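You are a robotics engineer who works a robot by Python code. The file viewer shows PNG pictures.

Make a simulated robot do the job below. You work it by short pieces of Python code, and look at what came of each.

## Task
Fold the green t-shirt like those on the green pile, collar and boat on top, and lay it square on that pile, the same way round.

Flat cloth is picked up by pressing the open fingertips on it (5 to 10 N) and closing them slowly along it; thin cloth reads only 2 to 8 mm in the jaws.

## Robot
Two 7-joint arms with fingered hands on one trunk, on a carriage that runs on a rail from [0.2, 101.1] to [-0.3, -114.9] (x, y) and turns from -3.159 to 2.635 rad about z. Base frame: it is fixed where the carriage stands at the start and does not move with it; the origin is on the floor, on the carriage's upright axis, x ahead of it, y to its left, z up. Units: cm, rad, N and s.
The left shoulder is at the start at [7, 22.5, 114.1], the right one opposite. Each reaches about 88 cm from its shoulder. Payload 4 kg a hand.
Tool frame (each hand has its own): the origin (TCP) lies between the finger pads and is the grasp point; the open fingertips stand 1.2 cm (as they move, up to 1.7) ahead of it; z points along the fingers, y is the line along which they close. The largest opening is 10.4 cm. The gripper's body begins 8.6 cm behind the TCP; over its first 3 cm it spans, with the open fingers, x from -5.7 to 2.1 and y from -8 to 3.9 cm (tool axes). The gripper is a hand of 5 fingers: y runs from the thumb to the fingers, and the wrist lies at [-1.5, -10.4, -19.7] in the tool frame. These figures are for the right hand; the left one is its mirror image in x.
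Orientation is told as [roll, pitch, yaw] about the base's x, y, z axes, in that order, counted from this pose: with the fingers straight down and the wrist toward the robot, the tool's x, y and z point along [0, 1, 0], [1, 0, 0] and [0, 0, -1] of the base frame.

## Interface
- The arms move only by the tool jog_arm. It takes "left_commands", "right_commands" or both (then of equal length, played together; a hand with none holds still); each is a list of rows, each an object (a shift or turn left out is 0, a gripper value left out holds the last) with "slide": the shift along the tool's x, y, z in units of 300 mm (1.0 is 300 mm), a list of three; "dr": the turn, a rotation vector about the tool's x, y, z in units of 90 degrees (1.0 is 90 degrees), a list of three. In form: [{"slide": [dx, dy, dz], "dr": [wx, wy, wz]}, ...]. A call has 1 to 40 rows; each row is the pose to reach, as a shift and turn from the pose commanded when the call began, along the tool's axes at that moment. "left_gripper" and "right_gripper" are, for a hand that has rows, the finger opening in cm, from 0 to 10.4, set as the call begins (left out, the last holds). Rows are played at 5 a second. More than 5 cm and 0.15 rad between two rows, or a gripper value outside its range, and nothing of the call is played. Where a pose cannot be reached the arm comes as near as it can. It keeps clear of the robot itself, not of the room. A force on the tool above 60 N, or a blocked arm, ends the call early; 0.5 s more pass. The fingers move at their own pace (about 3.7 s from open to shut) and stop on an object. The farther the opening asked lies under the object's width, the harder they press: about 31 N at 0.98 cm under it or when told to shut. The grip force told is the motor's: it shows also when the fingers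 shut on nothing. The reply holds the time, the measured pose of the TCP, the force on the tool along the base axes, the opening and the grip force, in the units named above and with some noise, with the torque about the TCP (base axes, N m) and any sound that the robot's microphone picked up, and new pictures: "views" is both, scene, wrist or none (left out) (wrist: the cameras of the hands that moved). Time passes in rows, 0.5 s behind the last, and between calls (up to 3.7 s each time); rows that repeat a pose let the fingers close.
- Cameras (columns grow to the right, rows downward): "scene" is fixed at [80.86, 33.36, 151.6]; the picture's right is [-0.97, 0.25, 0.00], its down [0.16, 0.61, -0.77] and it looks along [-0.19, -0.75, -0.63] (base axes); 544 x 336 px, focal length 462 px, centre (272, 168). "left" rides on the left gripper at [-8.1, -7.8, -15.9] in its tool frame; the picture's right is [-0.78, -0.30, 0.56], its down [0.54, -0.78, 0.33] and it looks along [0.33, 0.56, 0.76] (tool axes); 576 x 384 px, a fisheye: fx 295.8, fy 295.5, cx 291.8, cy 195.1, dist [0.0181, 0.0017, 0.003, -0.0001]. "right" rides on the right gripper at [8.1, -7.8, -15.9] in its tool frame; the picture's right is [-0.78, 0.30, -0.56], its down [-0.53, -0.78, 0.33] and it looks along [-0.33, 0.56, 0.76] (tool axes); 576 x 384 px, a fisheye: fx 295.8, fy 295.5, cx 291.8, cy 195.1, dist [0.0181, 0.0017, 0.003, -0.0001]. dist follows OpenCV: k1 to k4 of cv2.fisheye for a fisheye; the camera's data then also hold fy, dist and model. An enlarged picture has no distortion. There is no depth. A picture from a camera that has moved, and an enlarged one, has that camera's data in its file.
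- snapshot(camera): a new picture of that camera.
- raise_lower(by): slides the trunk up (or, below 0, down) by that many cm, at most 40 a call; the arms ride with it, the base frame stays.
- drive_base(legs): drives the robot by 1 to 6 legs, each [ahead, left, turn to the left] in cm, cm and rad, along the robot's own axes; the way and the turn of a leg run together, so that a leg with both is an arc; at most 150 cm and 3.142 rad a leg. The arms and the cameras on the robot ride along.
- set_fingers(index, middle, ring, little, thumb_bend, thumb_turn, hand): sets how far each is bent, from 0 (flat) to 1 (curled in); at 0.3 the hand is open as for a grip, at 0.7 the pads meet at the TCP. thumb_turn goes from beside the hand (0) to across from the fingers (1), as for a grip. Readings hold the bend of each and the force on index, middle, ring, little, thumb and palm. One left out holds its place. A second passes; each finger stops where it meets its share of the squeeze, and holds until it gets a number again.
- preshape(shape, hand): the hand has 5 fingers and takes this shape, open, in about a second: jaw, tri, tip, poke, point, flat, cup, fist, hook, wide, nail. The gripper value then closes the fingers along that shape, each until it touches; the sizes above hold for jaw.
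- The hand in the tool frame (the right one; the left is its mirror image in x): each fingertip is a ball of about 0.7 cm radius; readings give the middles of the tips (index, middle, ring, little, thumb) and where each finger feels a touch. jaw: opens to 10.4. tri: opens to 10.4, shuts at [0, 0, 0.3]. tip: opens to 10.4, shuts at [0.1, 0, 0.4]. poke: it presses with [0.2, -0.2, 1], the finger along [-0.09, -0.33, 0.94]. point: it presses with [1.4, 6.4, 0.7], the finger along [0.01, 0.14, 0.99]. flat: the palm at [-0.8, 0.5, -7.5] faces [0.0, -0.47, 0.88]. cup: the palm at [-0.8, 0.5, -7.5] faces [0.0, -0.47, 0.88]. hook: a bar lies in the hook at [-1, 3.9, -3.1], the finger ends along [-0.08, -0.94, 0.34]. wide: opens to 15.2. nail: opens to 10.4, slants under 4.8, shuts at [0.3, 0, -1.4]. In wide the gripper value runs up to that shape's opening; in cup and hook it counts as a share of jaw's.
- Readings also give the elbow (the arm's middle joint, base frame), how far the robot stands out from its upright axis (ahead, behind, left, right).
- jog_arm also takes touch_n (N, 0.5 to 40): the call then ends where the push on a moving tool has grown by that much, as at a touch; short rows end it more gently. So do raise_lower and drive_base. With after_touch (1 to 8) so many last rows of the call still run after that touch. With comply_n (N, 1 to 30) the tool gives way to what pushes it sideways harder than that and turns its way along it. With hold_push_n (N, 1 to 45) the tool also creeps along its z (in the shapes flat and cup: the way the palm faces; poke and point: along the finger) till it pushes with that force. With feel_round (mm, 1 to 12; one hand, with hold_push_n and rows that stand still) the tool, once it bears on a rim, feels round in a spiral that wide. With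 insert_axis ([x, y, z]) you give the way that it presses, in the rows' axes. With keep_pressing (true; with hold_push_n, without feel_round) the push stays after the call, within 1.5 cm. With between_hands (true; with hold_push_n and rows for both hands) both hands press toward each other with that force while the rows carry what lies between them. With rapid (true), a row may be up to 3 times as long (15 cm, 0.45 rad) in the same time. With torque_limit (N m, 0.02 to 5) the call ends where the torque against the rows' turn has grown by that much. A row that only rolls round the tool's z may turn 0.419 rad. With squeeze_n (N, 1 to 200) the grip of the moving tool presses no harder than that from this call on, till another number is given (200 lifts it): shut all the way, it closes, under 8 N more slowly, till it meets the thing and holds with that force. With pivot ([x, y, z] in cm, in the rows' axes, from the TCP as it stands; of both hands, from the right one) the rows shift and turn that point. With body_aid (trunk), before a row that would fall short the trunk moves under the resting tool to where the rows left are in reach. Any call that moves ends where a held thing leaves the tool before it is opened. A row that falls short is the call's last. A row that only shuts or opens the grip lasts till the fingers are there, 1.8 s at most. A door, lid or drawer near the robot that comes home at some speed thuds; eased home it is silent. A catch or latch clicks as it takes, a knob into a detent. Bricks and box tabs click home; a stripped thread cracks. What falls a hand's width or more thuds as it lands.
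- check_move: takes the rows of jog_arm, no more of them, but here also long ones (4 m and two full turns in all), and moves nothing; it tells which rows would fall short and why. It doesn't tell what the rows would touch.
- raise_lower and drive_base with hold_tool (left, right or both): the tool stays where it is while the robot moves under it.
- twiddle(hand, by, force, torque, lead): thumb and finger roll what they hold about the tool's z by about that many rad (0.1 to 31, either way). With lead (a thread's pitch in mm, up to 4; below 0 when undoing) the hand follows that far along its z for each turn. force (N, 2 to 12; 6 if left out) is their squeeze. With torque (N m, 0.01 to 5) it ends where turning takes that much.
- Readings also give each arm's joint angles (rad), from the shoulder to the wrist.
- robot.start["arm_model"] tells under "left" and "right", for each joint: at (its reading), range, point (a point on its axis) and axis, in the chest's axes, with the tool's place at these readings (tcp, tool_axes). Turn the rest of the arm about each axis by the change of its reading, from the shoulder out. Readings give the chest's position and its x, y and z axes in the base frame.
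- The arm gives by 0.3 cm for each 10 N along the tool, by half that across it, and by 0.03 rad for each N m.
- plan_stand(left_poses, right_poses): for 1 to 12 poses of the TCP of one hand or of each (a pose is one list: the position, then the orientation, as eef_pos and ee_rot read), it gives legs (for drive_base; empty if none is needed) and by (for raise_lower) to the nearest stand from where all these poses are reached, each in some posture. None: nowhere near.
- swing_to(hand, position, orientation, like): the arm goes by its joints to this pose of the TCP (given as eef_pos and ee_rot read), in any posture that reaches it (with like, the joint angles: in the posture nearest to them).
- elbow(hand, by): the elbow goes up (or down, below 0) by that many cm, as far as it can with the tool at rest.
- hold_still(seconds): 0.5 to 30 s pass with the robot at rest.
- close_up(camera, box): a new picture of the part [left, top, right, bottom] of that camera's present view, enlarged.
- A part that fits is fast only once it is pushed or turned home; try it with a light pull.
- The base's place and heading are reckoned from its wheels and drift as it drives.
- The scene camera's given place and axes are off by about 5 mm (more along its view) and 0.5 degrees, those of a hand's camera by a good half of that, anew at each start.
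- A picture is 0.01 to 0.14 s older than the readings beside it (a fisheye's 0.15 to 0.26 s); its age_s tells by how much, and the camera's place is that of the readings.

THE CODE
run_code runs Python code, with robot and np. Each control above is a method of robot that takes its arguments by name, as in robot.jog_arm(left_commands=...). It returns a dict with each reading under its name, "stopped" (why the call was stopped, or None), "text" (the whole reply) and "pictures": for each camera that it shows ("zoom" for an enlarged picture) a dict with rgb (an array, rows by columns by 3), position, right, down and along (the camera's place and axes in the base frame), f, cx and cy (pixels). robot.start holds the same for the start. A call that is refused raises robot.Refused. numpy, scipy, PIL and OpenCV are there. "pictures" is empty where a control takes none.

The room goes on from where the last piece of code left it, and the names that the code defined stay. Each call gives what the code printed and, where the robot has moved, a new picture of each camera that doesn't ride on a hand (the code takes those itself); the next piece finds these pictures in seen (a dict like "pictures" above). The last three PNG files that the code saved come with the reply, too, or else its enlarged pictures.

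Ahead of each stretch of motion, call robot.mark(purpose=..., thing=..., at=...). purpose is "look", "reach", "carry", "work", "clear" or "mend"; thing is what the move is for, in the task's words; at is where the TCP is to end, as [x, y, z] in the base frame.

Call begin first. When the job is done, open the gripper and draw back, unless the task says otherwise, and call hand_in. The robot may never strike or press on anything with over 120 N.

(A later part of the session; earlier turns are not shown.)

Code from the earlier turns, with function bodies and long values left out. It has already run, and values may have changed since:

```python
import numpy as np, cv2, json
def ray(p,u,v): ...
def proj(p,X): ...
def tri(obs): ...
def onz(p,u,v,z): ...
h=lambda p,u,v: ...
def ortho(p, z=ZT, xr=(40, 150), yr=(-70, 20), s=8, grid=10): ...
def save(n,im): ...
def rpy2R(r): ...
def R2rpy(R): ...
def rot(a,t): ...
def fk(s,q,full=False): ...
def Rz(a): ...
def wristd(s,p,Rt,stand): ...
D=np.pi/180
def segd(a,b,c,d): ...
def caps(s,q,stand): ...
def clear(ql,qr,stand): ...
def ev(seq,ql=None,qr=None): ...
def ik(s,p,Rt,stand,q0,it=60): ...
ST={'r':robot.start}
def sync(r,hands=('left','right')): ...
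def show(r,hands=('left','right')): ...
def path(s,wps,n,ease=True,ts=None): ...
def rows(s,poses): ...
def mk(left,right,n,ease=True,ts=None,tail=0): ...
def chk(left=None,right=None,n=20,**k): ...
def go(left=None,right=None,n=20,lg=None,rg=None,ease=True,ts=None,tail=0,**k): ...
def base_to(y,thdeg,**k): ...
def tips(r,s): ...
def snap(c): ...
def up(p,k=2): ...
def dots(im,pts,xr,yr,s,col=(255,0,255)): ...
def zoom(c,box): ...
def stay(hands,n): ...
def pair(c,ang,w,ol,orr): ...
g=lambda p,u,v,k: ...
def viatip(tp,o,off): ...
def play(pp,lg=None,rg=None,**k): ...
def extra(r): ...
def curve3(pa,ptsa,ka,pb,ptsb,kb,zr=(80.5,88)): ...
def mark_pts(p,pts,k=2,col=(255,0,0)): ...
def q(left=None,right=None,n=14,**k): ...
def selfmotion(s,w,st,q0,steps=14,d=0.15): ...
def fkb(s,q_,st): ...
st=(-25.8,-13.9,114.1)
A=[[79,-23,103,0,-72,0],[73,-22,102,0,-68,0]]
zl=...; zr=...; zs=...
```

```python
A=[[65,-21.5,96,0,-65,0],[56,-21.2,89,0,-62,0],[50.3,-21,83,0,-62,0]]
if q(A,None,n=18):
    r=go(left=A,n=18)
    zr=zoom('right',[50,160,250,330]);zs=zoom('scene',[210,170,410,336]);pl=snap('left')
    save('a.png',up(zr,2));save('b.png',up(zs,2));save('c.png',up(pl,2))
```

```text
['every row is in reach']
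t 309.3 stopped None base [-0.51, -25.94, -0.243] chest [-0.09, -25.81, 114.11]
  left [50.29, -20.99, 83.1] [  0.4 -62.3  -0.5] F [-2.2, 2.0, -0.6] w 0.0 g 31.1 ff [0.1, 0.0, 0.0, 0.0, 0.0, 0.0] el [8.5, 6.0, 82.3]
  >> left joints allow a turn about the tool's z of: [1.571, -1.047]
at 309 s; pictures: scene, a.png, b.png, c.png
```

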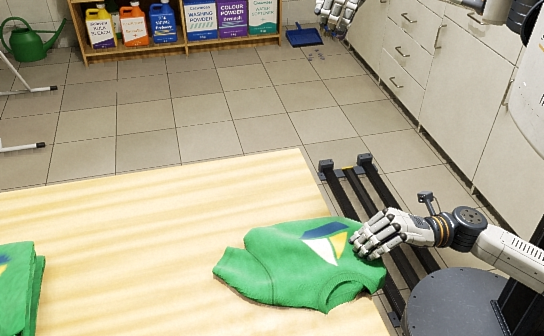

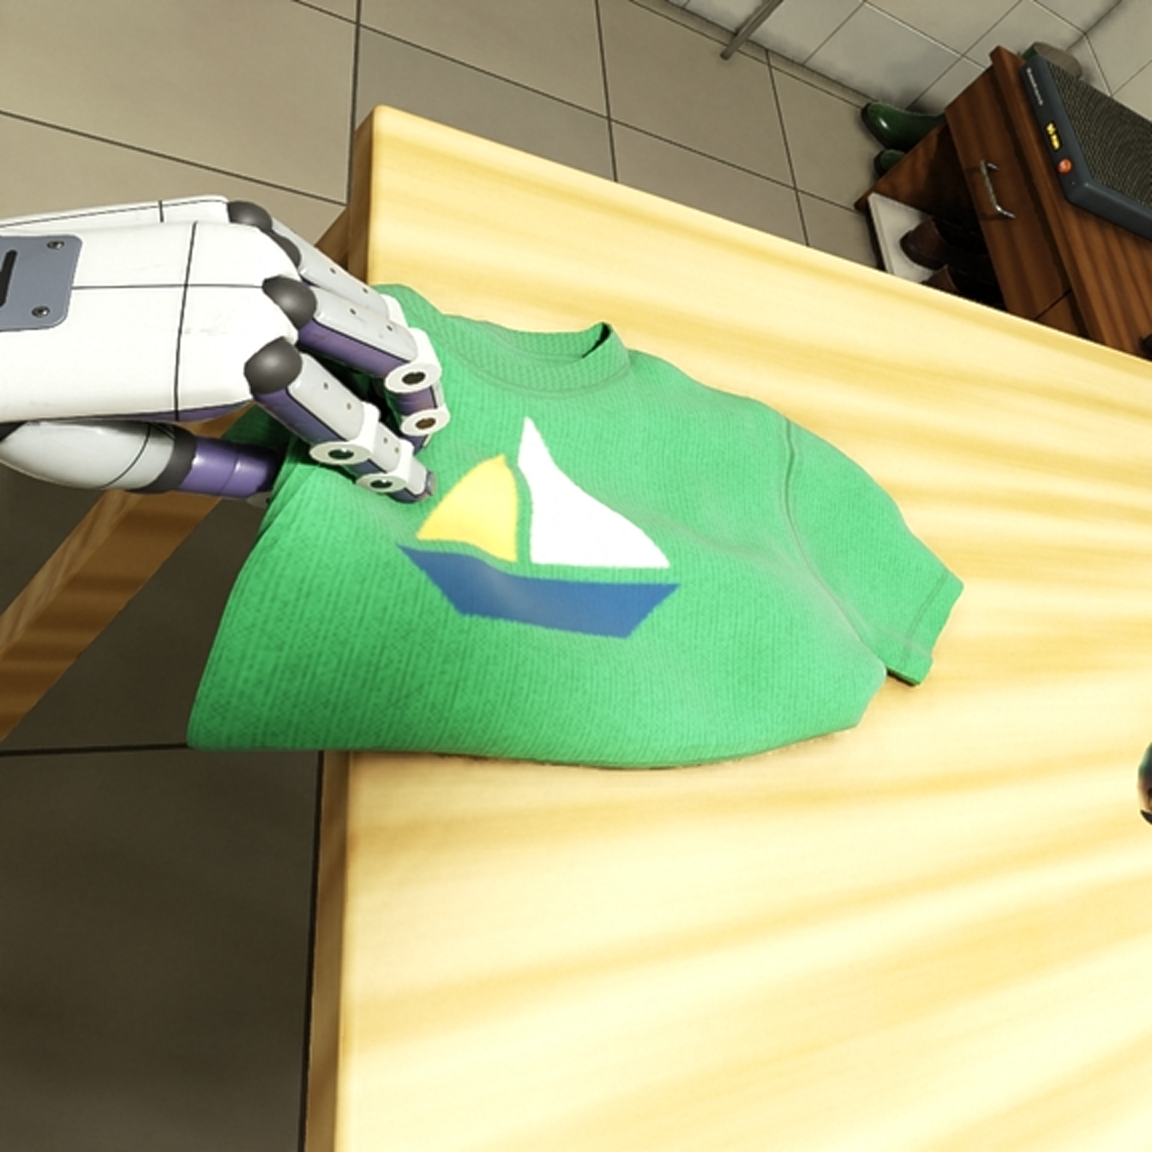

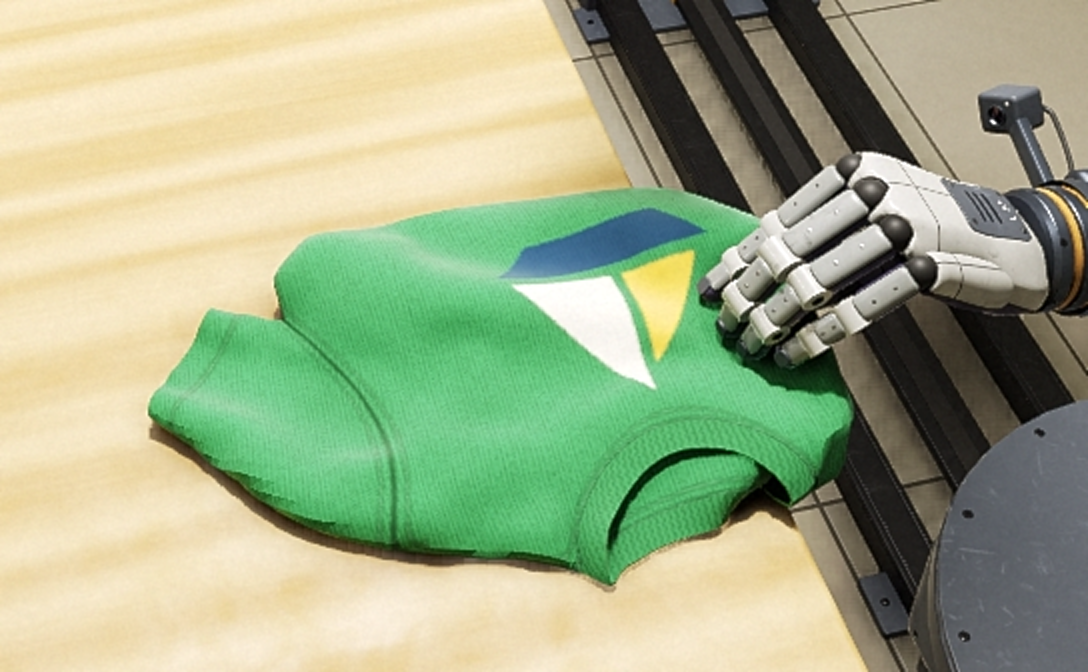

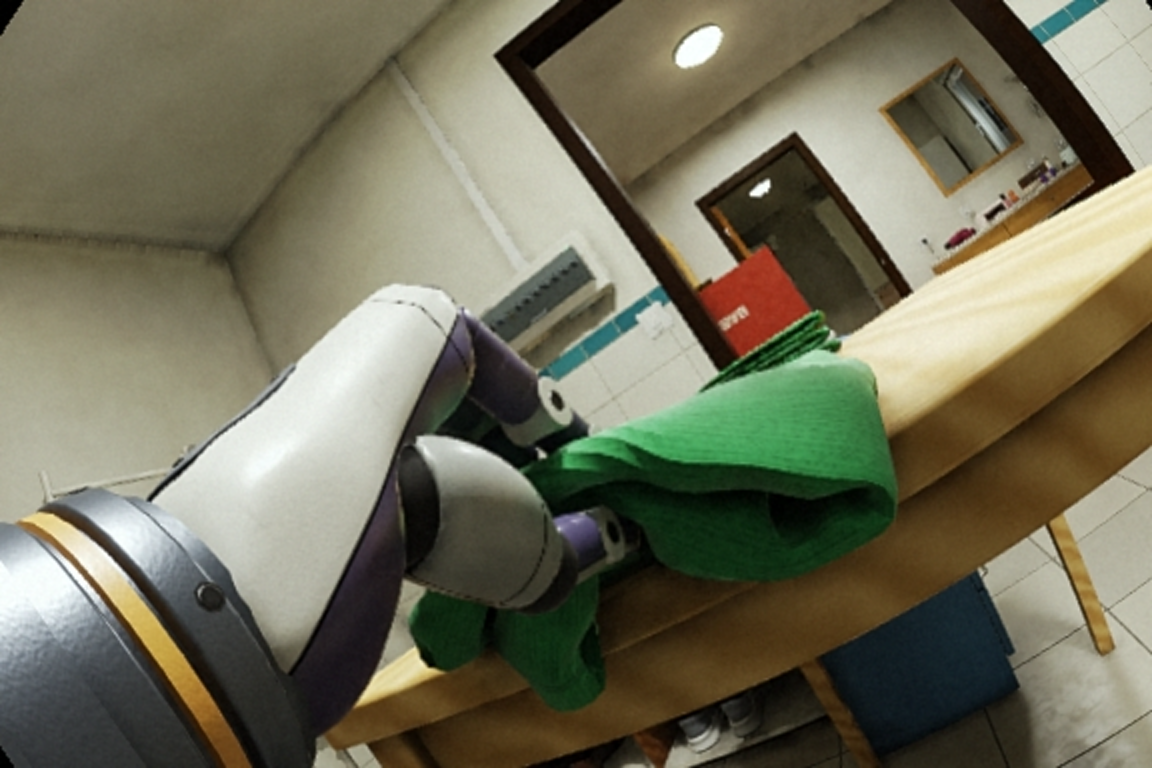

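```python
A=[[56.8,-21.0,83.2,0,-60,0]]
if q(A,None,n=10):
    r=go(left=A,n=10,touch_n=8)
    zr=zoom('right',[70,160,270,330]);zs=zoom('scene',[180,180,380,336]);zl=zoom('left',[180,170,480,384])
    save('a.png',up(zr,2));save('b.png',up(zs,2));save('c.png',up(zl,2))
```

```text
['every row is in reach']
t 312.7 stopped None base [-0.51, -25.94, -0.243] chest [-0.1, -25.81, 114.11]
  left [56.8, -21.0, 83.23] [  0.5 -60.2  -0.6] F [-3.2, 1.9, -0.1] w 0.0 g 30.9 ff [0.1, 0.0, 0.1, 0.0, 0.1, 0.0] el [12.8, 4.1, 81.5]
  >> left joints allow a turn about the tool's z of: [1.396, -1.047]
at 313 s; pictures: scene, a.png, b.png, c.png
```

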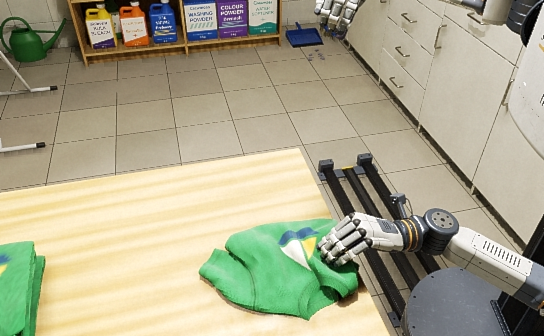

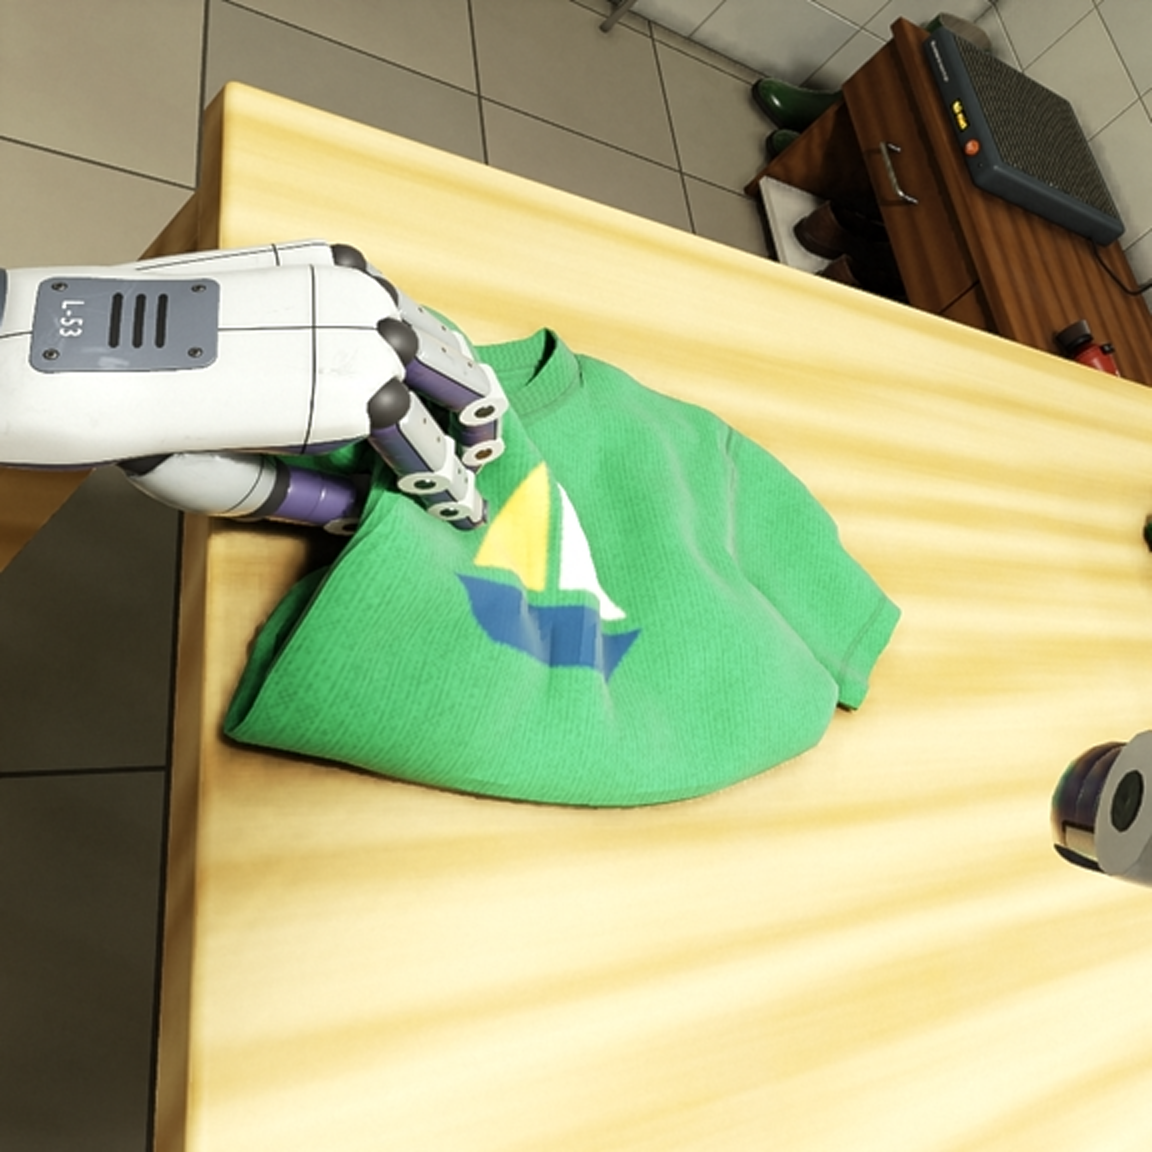

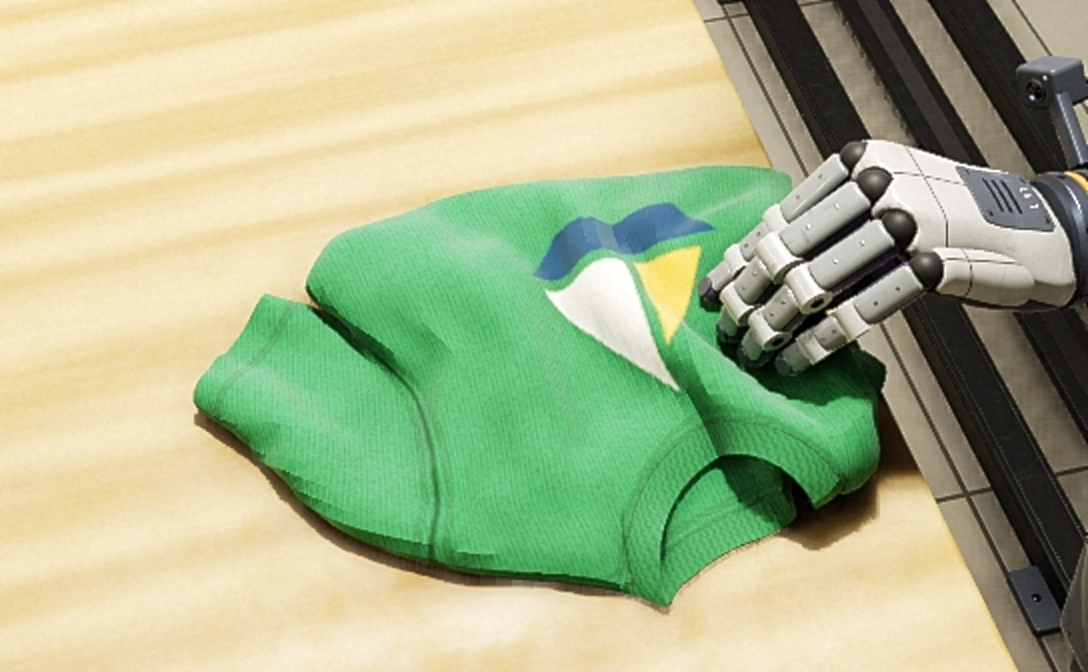

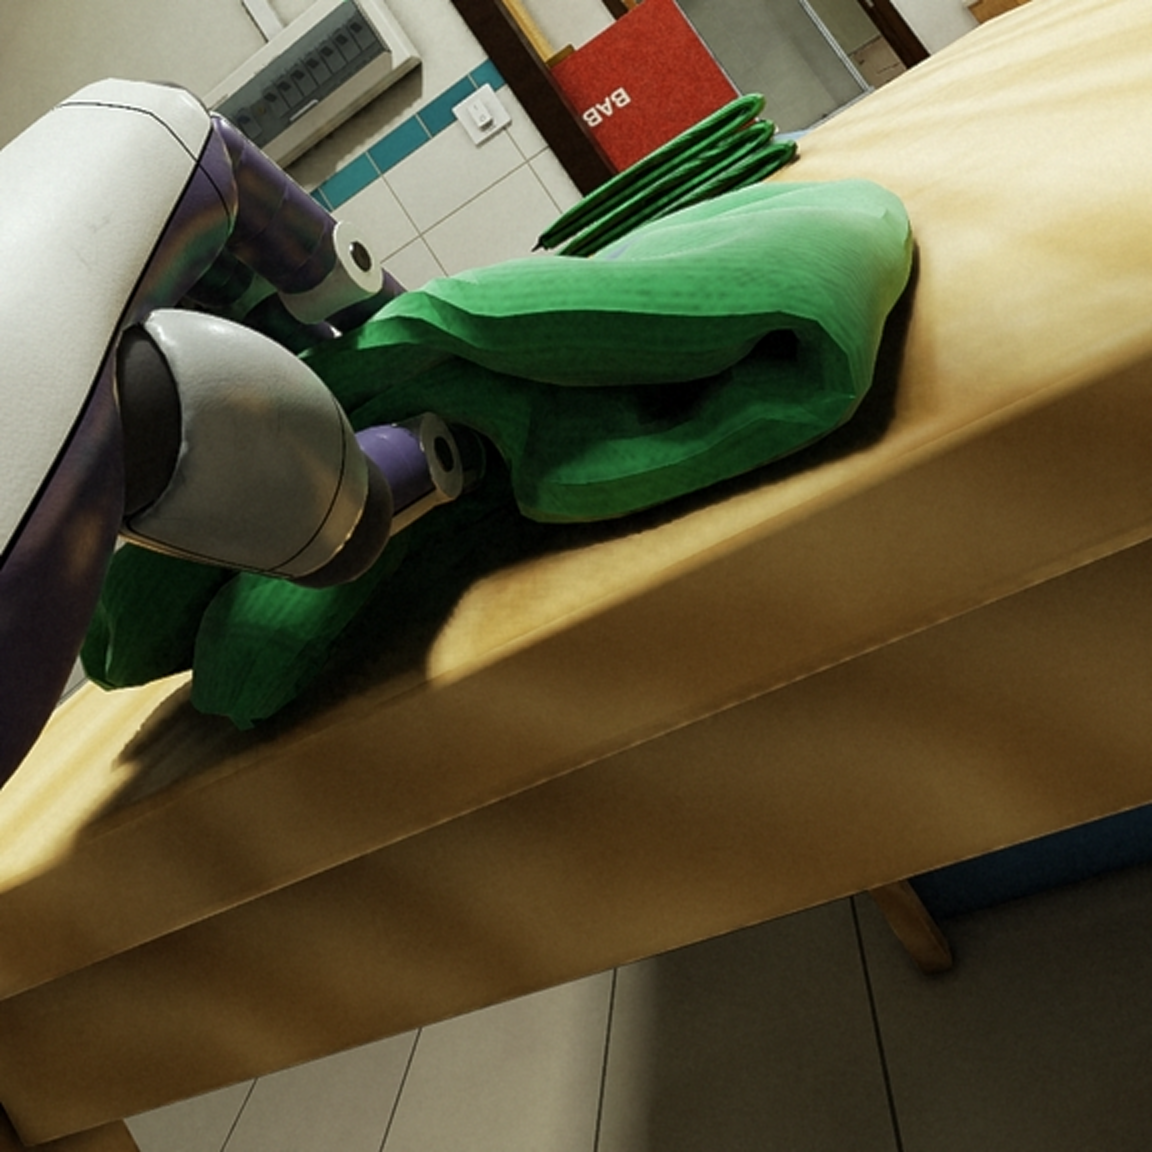

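```python
robot.mark(purpose='clear',thing='green t-shirt',at=[47,-21,86])
r=go(left=[[56.6,-21,84.6,0,-60,0]],n=6,lg=4.4,ease=False)
A=[[51,-21,84.6,0,-60,0],[47,-19,88,0,-55,-5],[50,-12,98,0,-35,-25]]
if q(A,None,n=16):
    r=go(left=A,n=16); print(r['left_joint angles'])
zr=zoom('right',[70,160,270,330]);zs=zoom('scene',[180,180,380,336]);pl=snap('left')
save('a.png',up(zr,2));save('b.png',up(zs,2));save('c.png',up(pl,2))
```

```text
t 315.1 stopped None base [-0.51, -25.94, -0.243] chest [-0.08, -25.82, 114.11]
  left [56.59, -21.03, 84.63] [  0.5 -60.2  -0.6] F [-2.2, 2.0, -0.8] w 4.44 g 0.0 ff [0.0, 0.0, 0.1, 0.0, 0.0, 0.0] el [12.8, 4.0, 81.5]
  >> left joints allow a turn about the tool's z of: [1.396, -1.047]
    ['left hand would fall short: row 10, 11, 12, 13, 14, 15, 16 (row 10: joint 4 at its end (1 is at the shoulder); short by 1.4 cm and 0.052 rad; the last pose is in reach with the trunk moved by 10.0 cm; with body_aid the robot looks for a place from which the rows are in reach)']
at 315 s; pictures: scene, a.png, b.png, c.png
```

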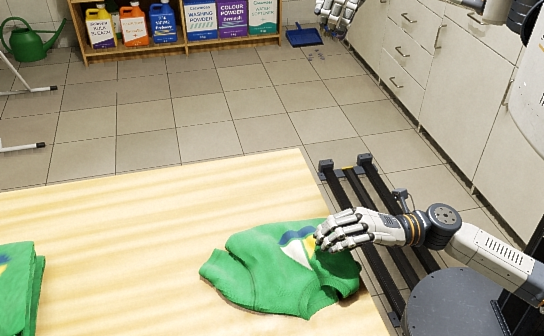

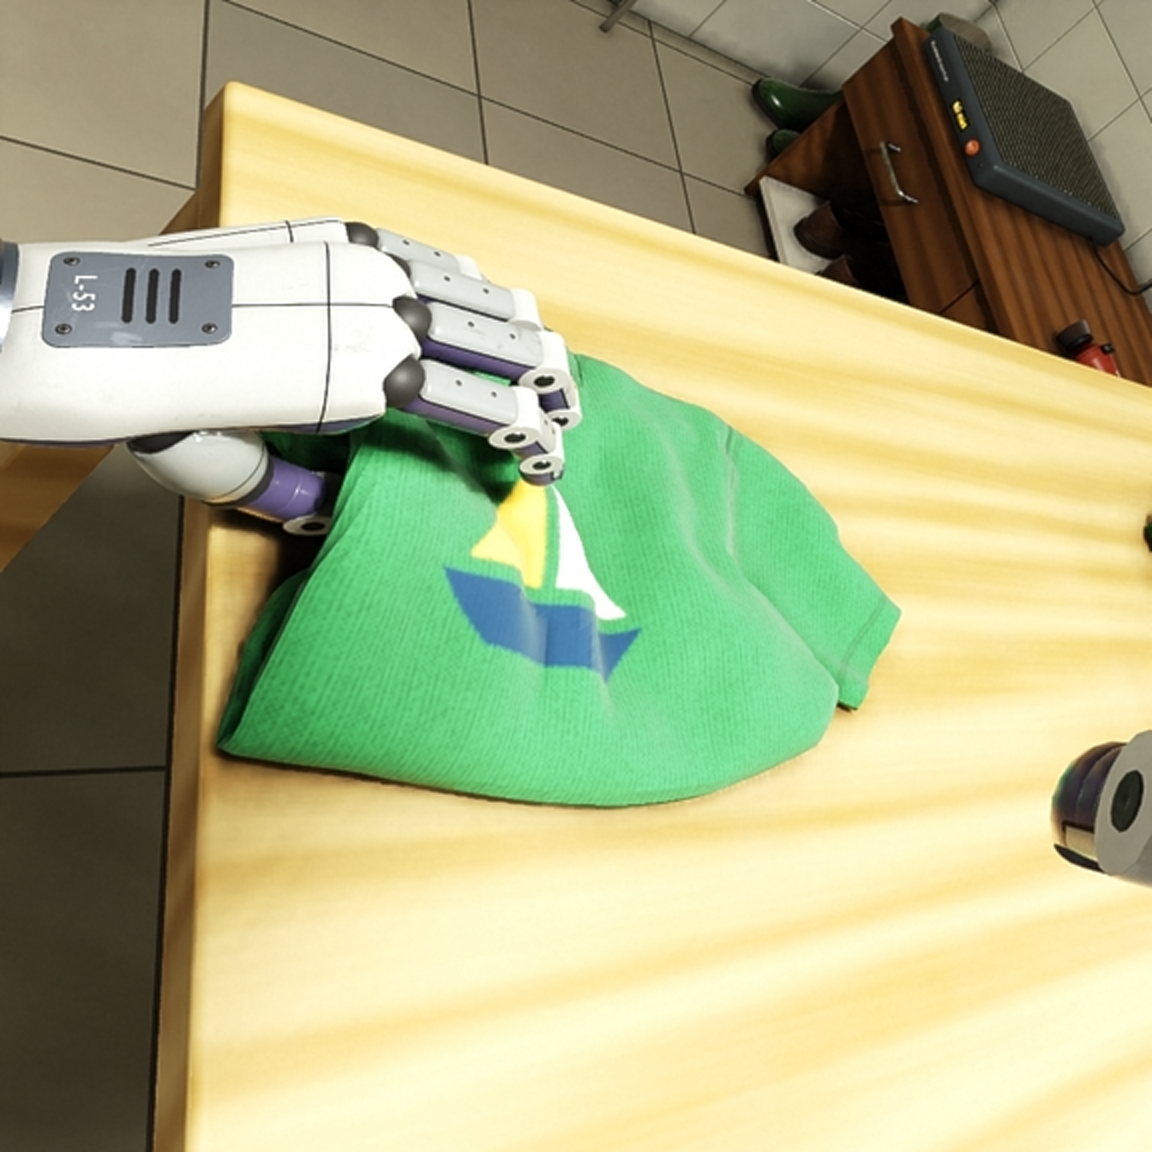

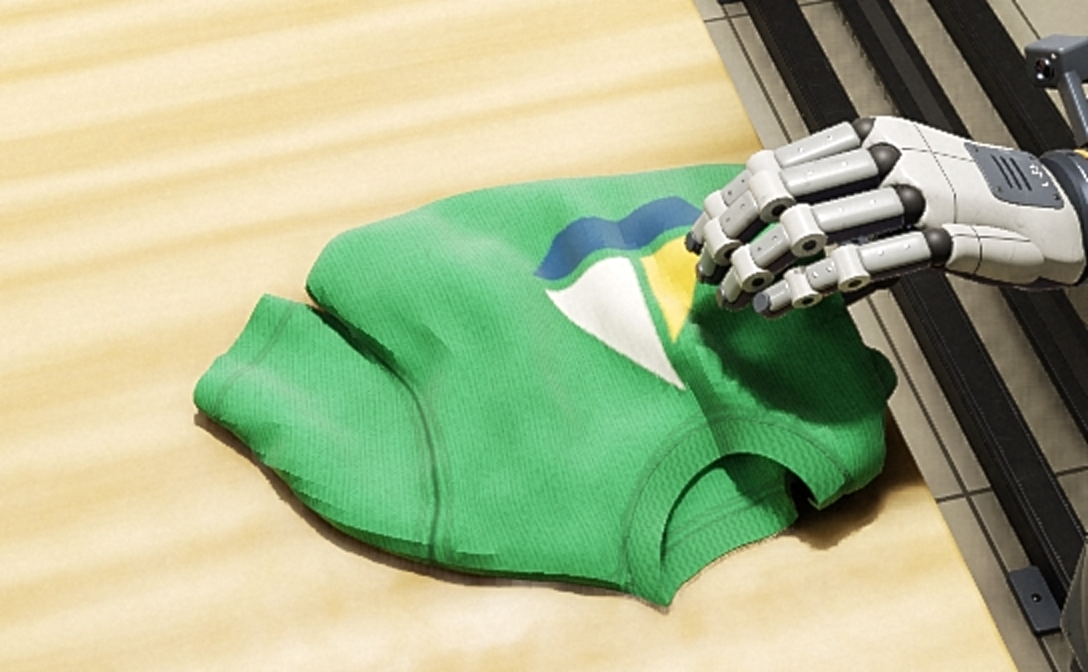

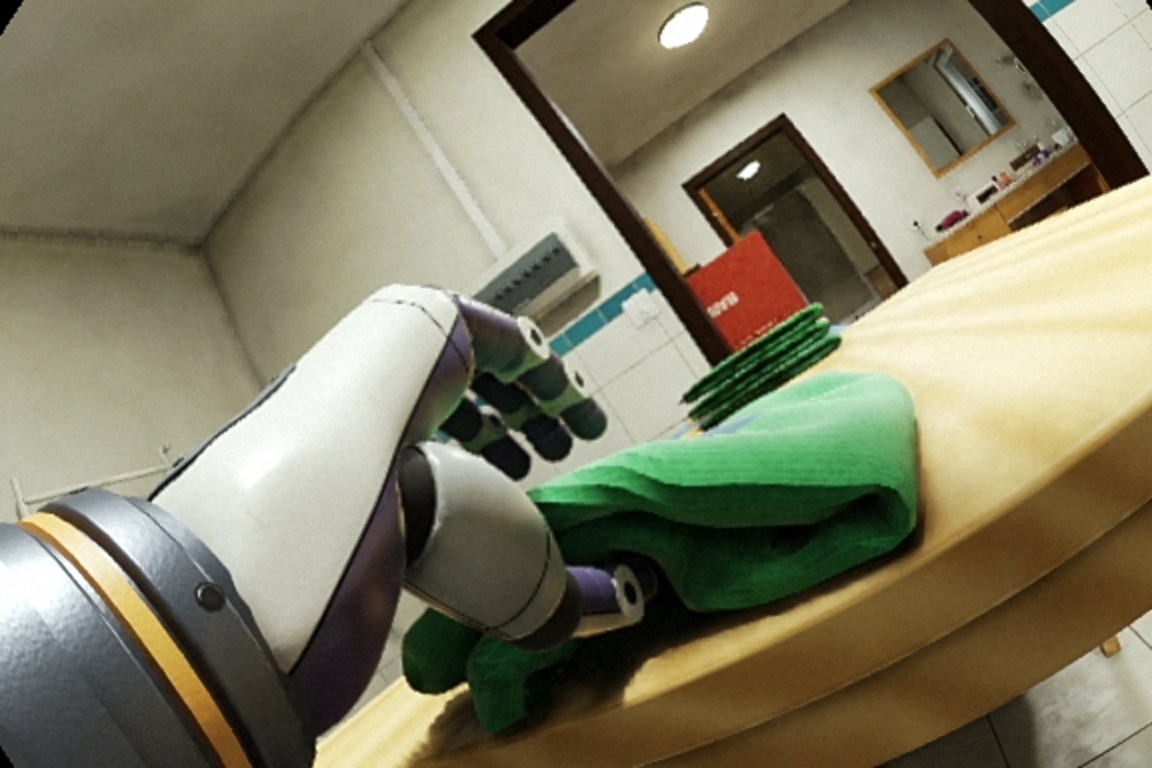

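```python
for n,a,b in [('far collar tip',(668,607),None),('far sh seam top',(437,560),(733,430)),('cuff top',(197,400),(900,612)),('cuff low',(264,296),(853,708)),('near collar tip',(818,505),None),('fold near',None,(220,745)),('fold far',(308,285),(835,690))]:
    if a and b: print(n,tri([g(zs,*a,2),g(zr,*b,2)]))
    elif a: print(n,onz(*g(zs,*a,2),81.5),onz(*g(zs,*a,2),83))
    else: print(n,onz(*g(zr,*b,2),82))
save('a.png',np.hstack([ortho(zr,82,(46,88),(-36,-2),16,5),ortho(zs,82,(46,88),(-36,-2),16,5)]))
A=[[50.3,-21,84.6,0,-60,0],[50.5,-19.5,89,0,-55,-4],[59,-13,96,0,-35,-25],[71,-10,91,0,-5,-55],[71.5,-12.5,82,0,0,-60]]
q(A,None,n=30)
```

```text
far collar tip [63.91 -8.07 81.5 ] [64.27 -7.19 83.  ]
far sh seam top (array([ 72.33, -12.65,  81.21]), [0.07, 0.07])
cuff top (array([ 80.58, -22.7 ,  81.39]), [0.17, 0.17])
cuff low (array([ 76.61, -27.88,  81.01]), [0.48, 0.48])
near collar tip [ 56.43 -11.08  81.5 ] [ 56.96 -10.13  83.  ]
fold near [ 50.4  -29.02  82.  ]
fold far (array([ 74.72, -27.38,  81.93]), [0.32, 0.32])
    ['left hand would fall short: row 13, 14, 15, 16, 17, 18, 19, 20, 21, 22, 23, 24, 25, 26, 27, 28, 29 (row 13: joint 3, 5 at its end (1 is at the shoulder); short by 0.9 cm and 0.035 rad; another posture of the arm reaches the last pose; with body_aid the robot looks for a place from which the rows are in reach)']
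at 315 s; pictures: scene, a.png
```

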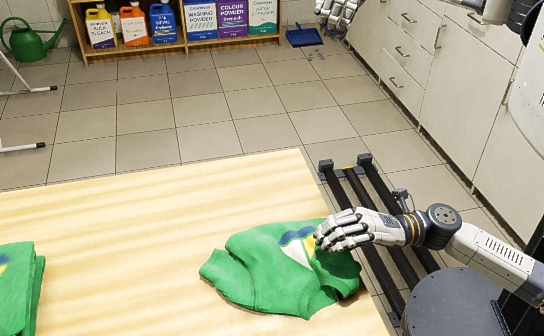

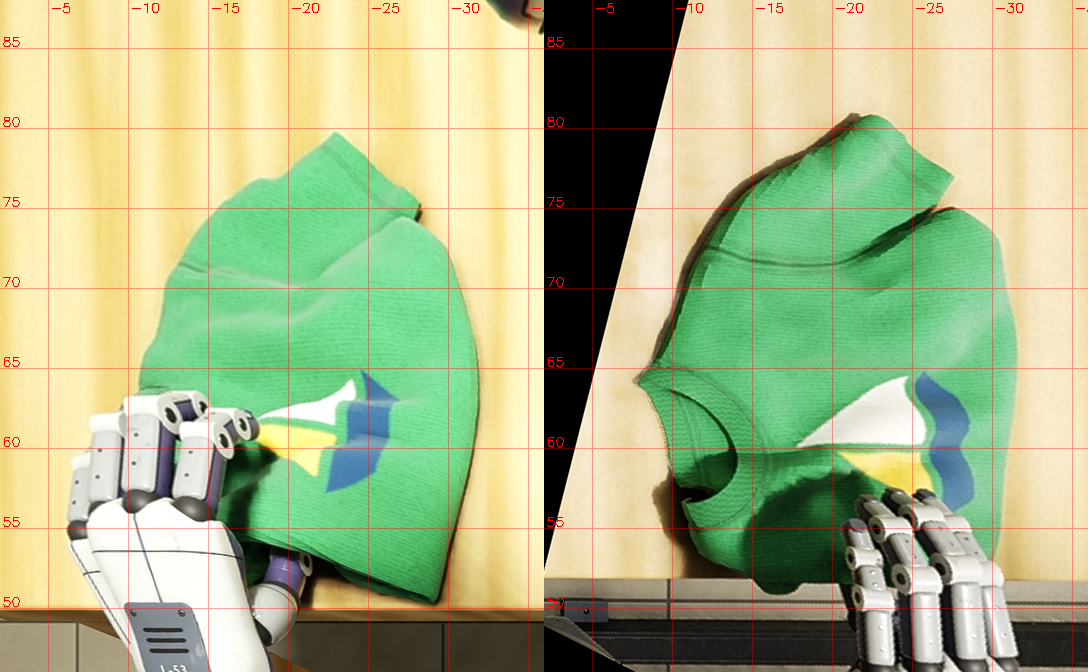

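```python
A=[[50.5,-21,84.6,0,-60,0],[51,-20,89,0,-58,-2],[56,-17,95,0,-54,-8]]
if q(A,None,n=14):
    r=go(left=A,n=14); print(r['left_joint angles'])
ql=np.array(ST['r']['left_joint angles'])
PG=[71,-9,93,0,-12,-58]
for seed in ([0.8,0.6,-0.9,1.3,0.3,-1.2,-0.5],[0.6,0.3,-0.5,1.3,-0.5,-1.2,0],[1.0,0.9,-1.3,1.4,0.5,-1.3,0.3]):
    qt,e,a=ik('left',PG[:3],rpy2R(np.array(PG[3:])*D),(st[0],st[1]*D,st[2]),seed);print(qt.round(2),e,a)
    for u in np.linspace(0,1,6):
        p_,R_,pts=fkb('left',ql+(qt-ql)*u,st);print('  ',p_.round(1),(np.array(R2rpy(R_))/D).round(0),'el',pts[3].round(1))
zr=zoom('right',[70,200,220,330]);zs=zoom('scene',[260,200,380,336])
save('a.png',up(zr,2));save('b.png',up(zs,2))
```

```text
['every row is in reach']
t 318.4 stopped None base [-0.5, -25.94, -0.243] chest [-0.08, -25.82, 114.11]
  left [55.96, -17.03, 95.06] [  0.1 -54.3  -8.2] F [-2.4, 2.3, -0.5] w 4.44 g 0.0 ff [0.0, 0.0, 0.0, 0.0, 0.0, 0.0] el [17.4, 11.6, 85.2]
  >> left joints allow a turn about the tool's z of: [0.698, -1.047]
[-0.028, 0.579, -0.382, 2.384, 2.508, 0.932, -2.143]
[ 0.81  0.8  -0.37  1.38  1.4  -1.27 -0.62] 0.003335741710841002 9.494557032950062e-05
   [ 56.1 -17.1  95.1] [ -0. -54.  -8.] el [17.5 11.6 85.2]
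   [ 61.1 -21.4 101.7] [  9. -72. -31.] el [22.4 11.7 86.6]
   [ 63.7 -25.2 103.5] [ 41. -71. -78.] el [26.8 11.8 88.8]
   [ 66.5 -25.3 100.5] [ 34. -56. -85.] el [30.6 12.1 91.6]
   [ 69.7 -19.6  95.8] [ 16. -36. -74.] el [33.7 12.5 94.9]
   [71. -9. 93.] [  0. -12. -58.] el [36.1 13.  98.7]
[ 0.75  0.57 -0.03  1.38  1.13 -1.51 -0.7 ] 0.006049746416247171 9.402937528897527e-05
   [ 56.1 -17.1  95.1] [ -0. -54.  -8.] el [17.5 11.6 85.2]
   [ 61.6 -20.2 103.9] [ 17. -76. -37.] el [21.9 10.5 85.8]
   [ 64.5 -23.4 106.5] [ 62. -71. -95.] el [26.1  9.6 87. ]
   [ 68.  -23.4 103.1] [ 46. -55. -92.] el [30.1  8.7 88.9]
   [ 71.2 -18.1  97.3] [ 22. -36. -76.] el [33.7  7.9 91.4]
   [71. -9. 93.] [  0. -12. -58.] el [36.9  7.1 94.4]
[ 1.1   1.03 -0.98  1.38  1.77 -0.96 -0.63] 0.0005542889615780323 2.9494055931824946e-05
   [ 56.1 -17.1  95.1] [ -0. -54.  -8.] el [17.5 11.6 85.2]
   [ 60.2 -24.1  99.7] [  5. -68. -30.] el [24.  12.4 87.7]
   [ 62.2 -28.9 100.3] [ 24. -67. -66.] el [29.3 13.4 91.6]
   [ 64.7 -28.7  97.4] [ 22. -54. -78.] el [33.1 14.6 96.3]
   [ 68.3 -21.8  93.9] [ 10. -34. -73.] el [ 35.3  16.  101.5]
   [71. -9. 93.] [  0. -12. -58.] el [ 35.9  17.6 106.6]
at 318 s; pictures: scene, a.png, b.png
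```

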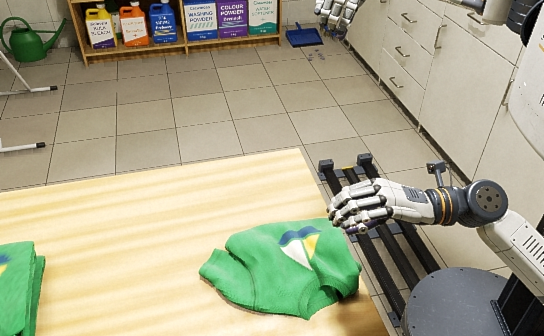

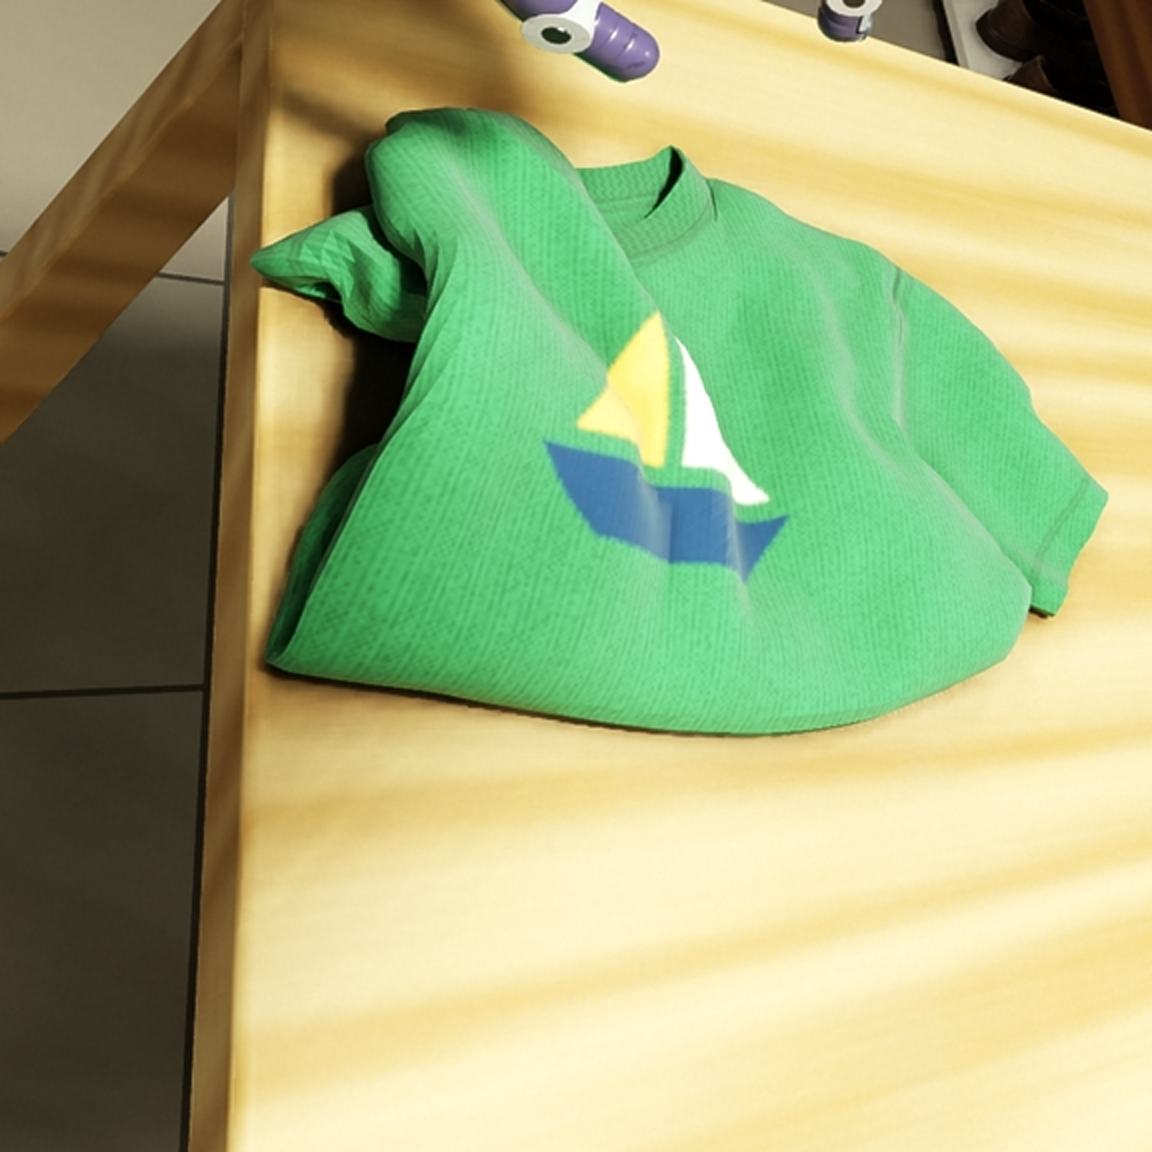

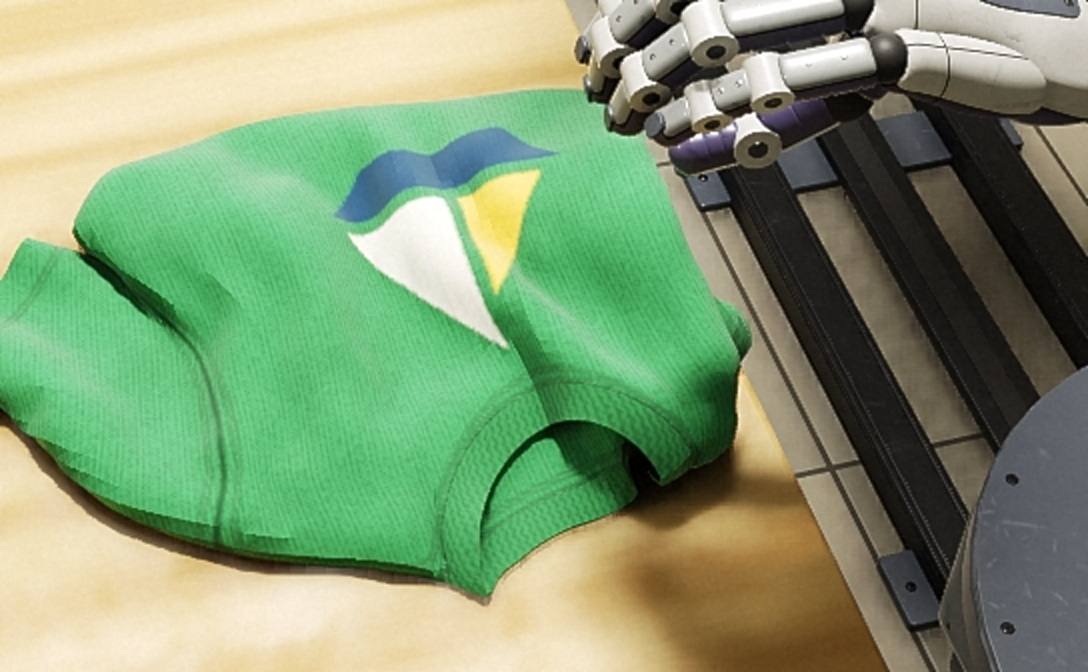

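```python
PG=[71,-8,91,0,-14,-58]
qt,e,a=ik('left',PG[:3],rpy2R(np.array(PG[3:])*D),(st[0],st[1]*D,st[2]),[0.85,0.85,-0.5,1.38,1.5,-1.2,-0.62])
robot.mark(purpose='reach',thing='green t-shirt, far shoulder',at=[71,-13,81.4])
r=robot.swing_to(hand='left',position=PG[:3],orientation=list(np.array(PG[3:])*D),like=[float(v) for v in qt]);sync(r,['left']);show(r,['left']);extra(r);print(r['left_joint angles'])
pl=snap('left');zl=zoom('left',[280,200,576,384]);save('a.png',up(pl,2));save('b.png',up(zl,2))
```

```text
t 321.7 stopped None base [-0.5, -25.94, -0.243] chest [-0.09, -25.82, 114.1]
  left [70.99, -7.94, 90.98] [ -0.1 -14.1 -57.8] F [-1.1, 0.5, 0.3] w 4.44 g 0.0 ff [0.0, 0.0, 0.0, 0.0, 0.1, 0.1] el [34.8, 15.3, 99.7]
[0.791, 0.887, -0.483, 1.363, 1.545, -1.127, -0.682]
at 322 s; pictures: scene, a.png, b.png
```

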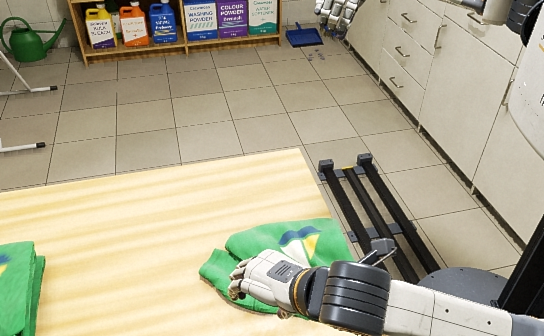

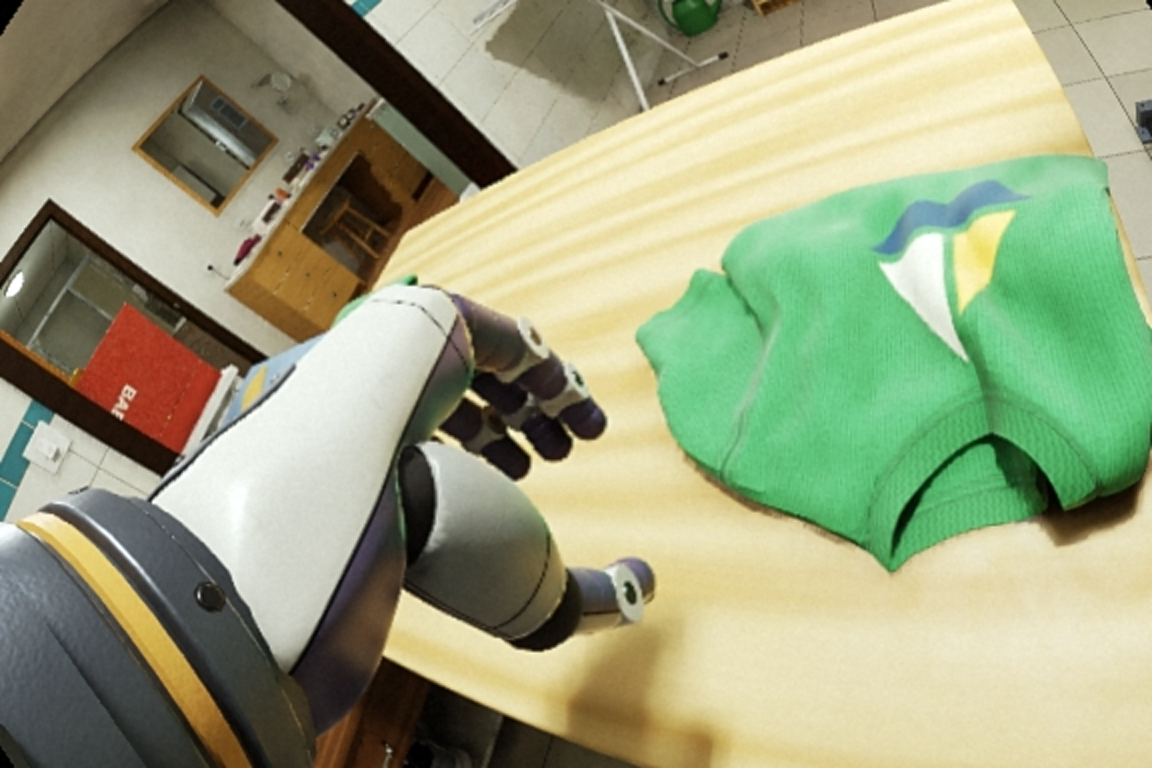

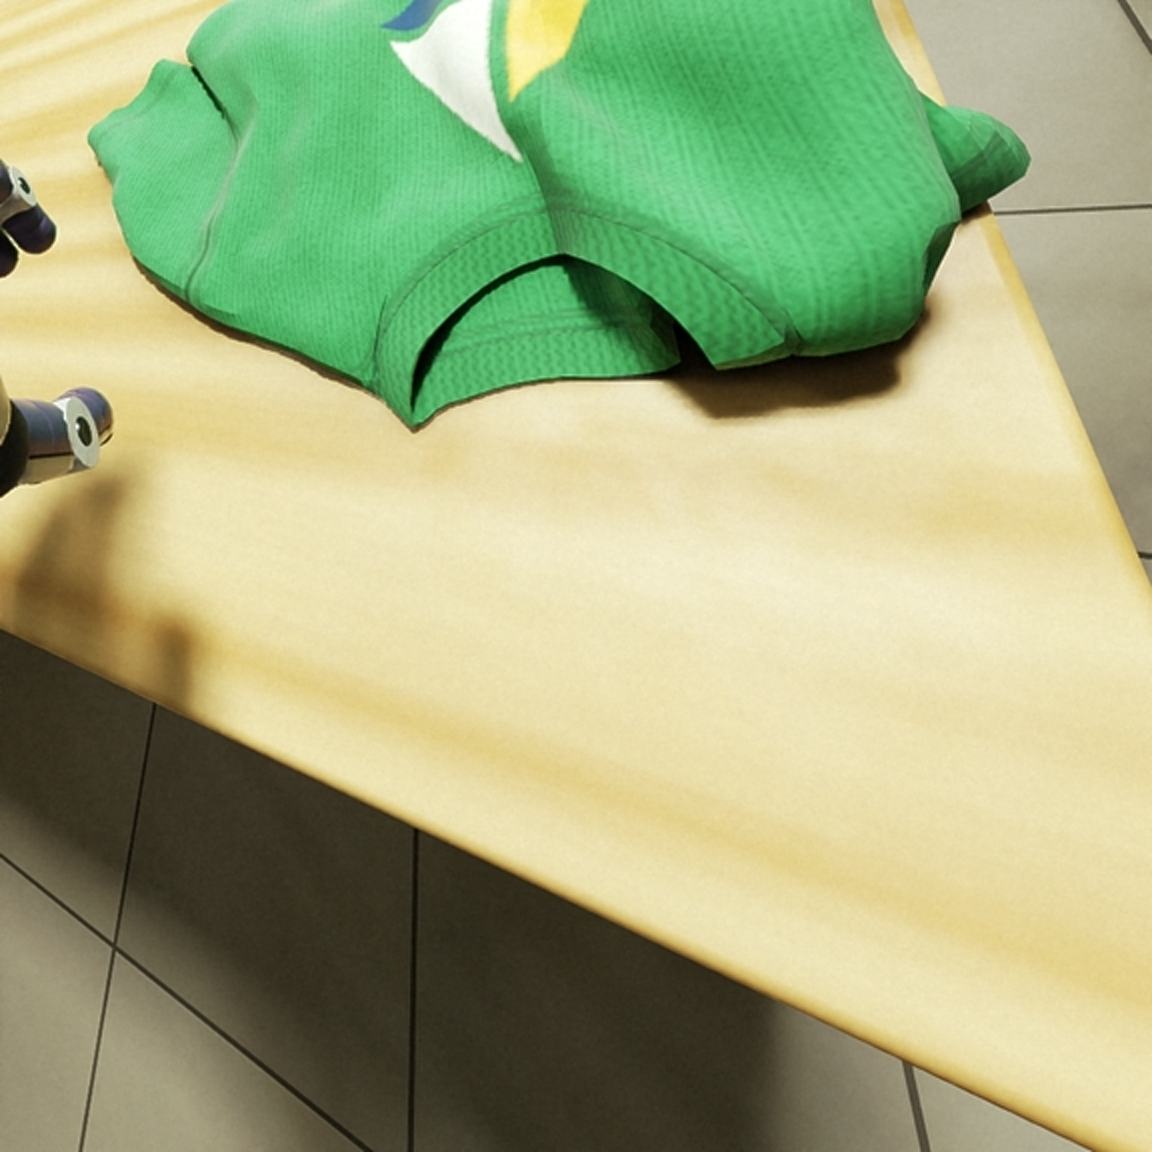

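```python
for n,a,b in [('near collar tip',(717,367),(660,483)),('collar base',(795,350),(697,465)),('corner',(915,322),(733,440)),('hem corner',(1028,160),(750,335)),('far tip',(413,428),(487,600)),('seam top',(192,302),(221,543)),('collar front',(562,253),(552,423))]:
    print(n,tri([g(zl,*a,2),g(zs,*b,2)]))
for uv in [(370,385),(300,352),(240,328),(192,305),(135,258),(105,170)]: print(onz(*g(zl,*uv,2),80.8))
LA=[[70.8,-12.3,85,0,-3,-70],[70.8,-12.6,81.4,0,0,-70]]
for ro in ([0,0,55],[-5,0,62],[0,0,40]):
    RA=[[55,-16,95]+ro,[55.2,-12.6,81.6]+ro]
    print(ro);q(LA,RA,n=20)
```

```text
near collar tip (array([ 56.52, -11.16,  81.37]), [0.13, 0.13])
collar base (array([ 55.05, -11.59,  81.47]), [0.25, 0.25])
corner (array([ 52.89, -12.96,  80.32]), [0.19, 0.19])
hem corner (array([ 50.73, -16.71,  81.29]), [0.18, 0.18])
far tip (array([63.71, -8.95, 80.09]), [0.14, 0.14])
seam top (array([ 72.31, -13.06,  80.7 ]), [0.09, 0.09])
collar front (array([ 59.49, -14.44,  81.64]), [0.12, 0.12])
[ 64.97 -10.15  80.8 ]
[ 67.44 -11.16  80.8 ]
[ 69.92 -12.    80.8 ]
[ 72.27 -12.97  80.8 ]
[ 75.83 -15.38  80.8 ]
[ 79.29 -21.03  80.8 ]
[0, 0, 55]
    ['every row is in reach']
[-5, 0, 62]
    ['every row is in reach']
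[0, 0, 40]
    ['every row is in reach']
at 322 s; pictures: scene
```

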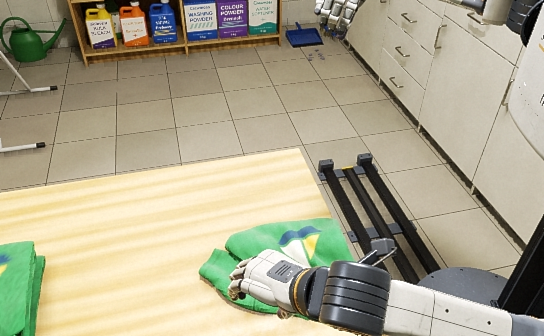

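```python
LA=[[70.8,-11.5,87,0,-6,-66],[70.8,-12.5,84.2,0,0,-70]]
RA=[[54,-20,100,-4,-10,57],[55.2,-11.4,86.5,-3,0,55]]
LU=[[70.8,-12.5,81.4,0,0,-70],[71,-13,86,0,0,-70],[71.5,-18,93.5,0,0,-68],[72,-31,99,0,5,-64],[72.6,-43,95,0,8,-60],[73,-49.5,86,0,10,-58]]
RU=[[55.2,-11.4,81.5,-3,0,55],[55.3,-12,86,-3,-3,56],[55.5,-17.5,93.5,-3,-10,60],[55.8,-31,99,0,-20,62],[56.2,-43,95,3,-28,64],[56.5,-49.5,86,5,-35,66]]
q(LA+LU,RA+RU,n=40,ts=[.1,.2,.25,.3,.4,.6,.8,1])
```

```text
['left hand would fall short: row 33, 34, 35, 36, 37, 38, 39, 40 (row 33: joint 4 at its end (1 is at the shoulder); short by 0.3 cm and 0.0 rad; no clear posture reaches the last pose from here; it does with the tool turned by [-0.122, -0.506, -0.07] rad about the base axes; with body_aid the robot looks for a place from which the rows are in reach)']
at 322 s; pictures: scene
```

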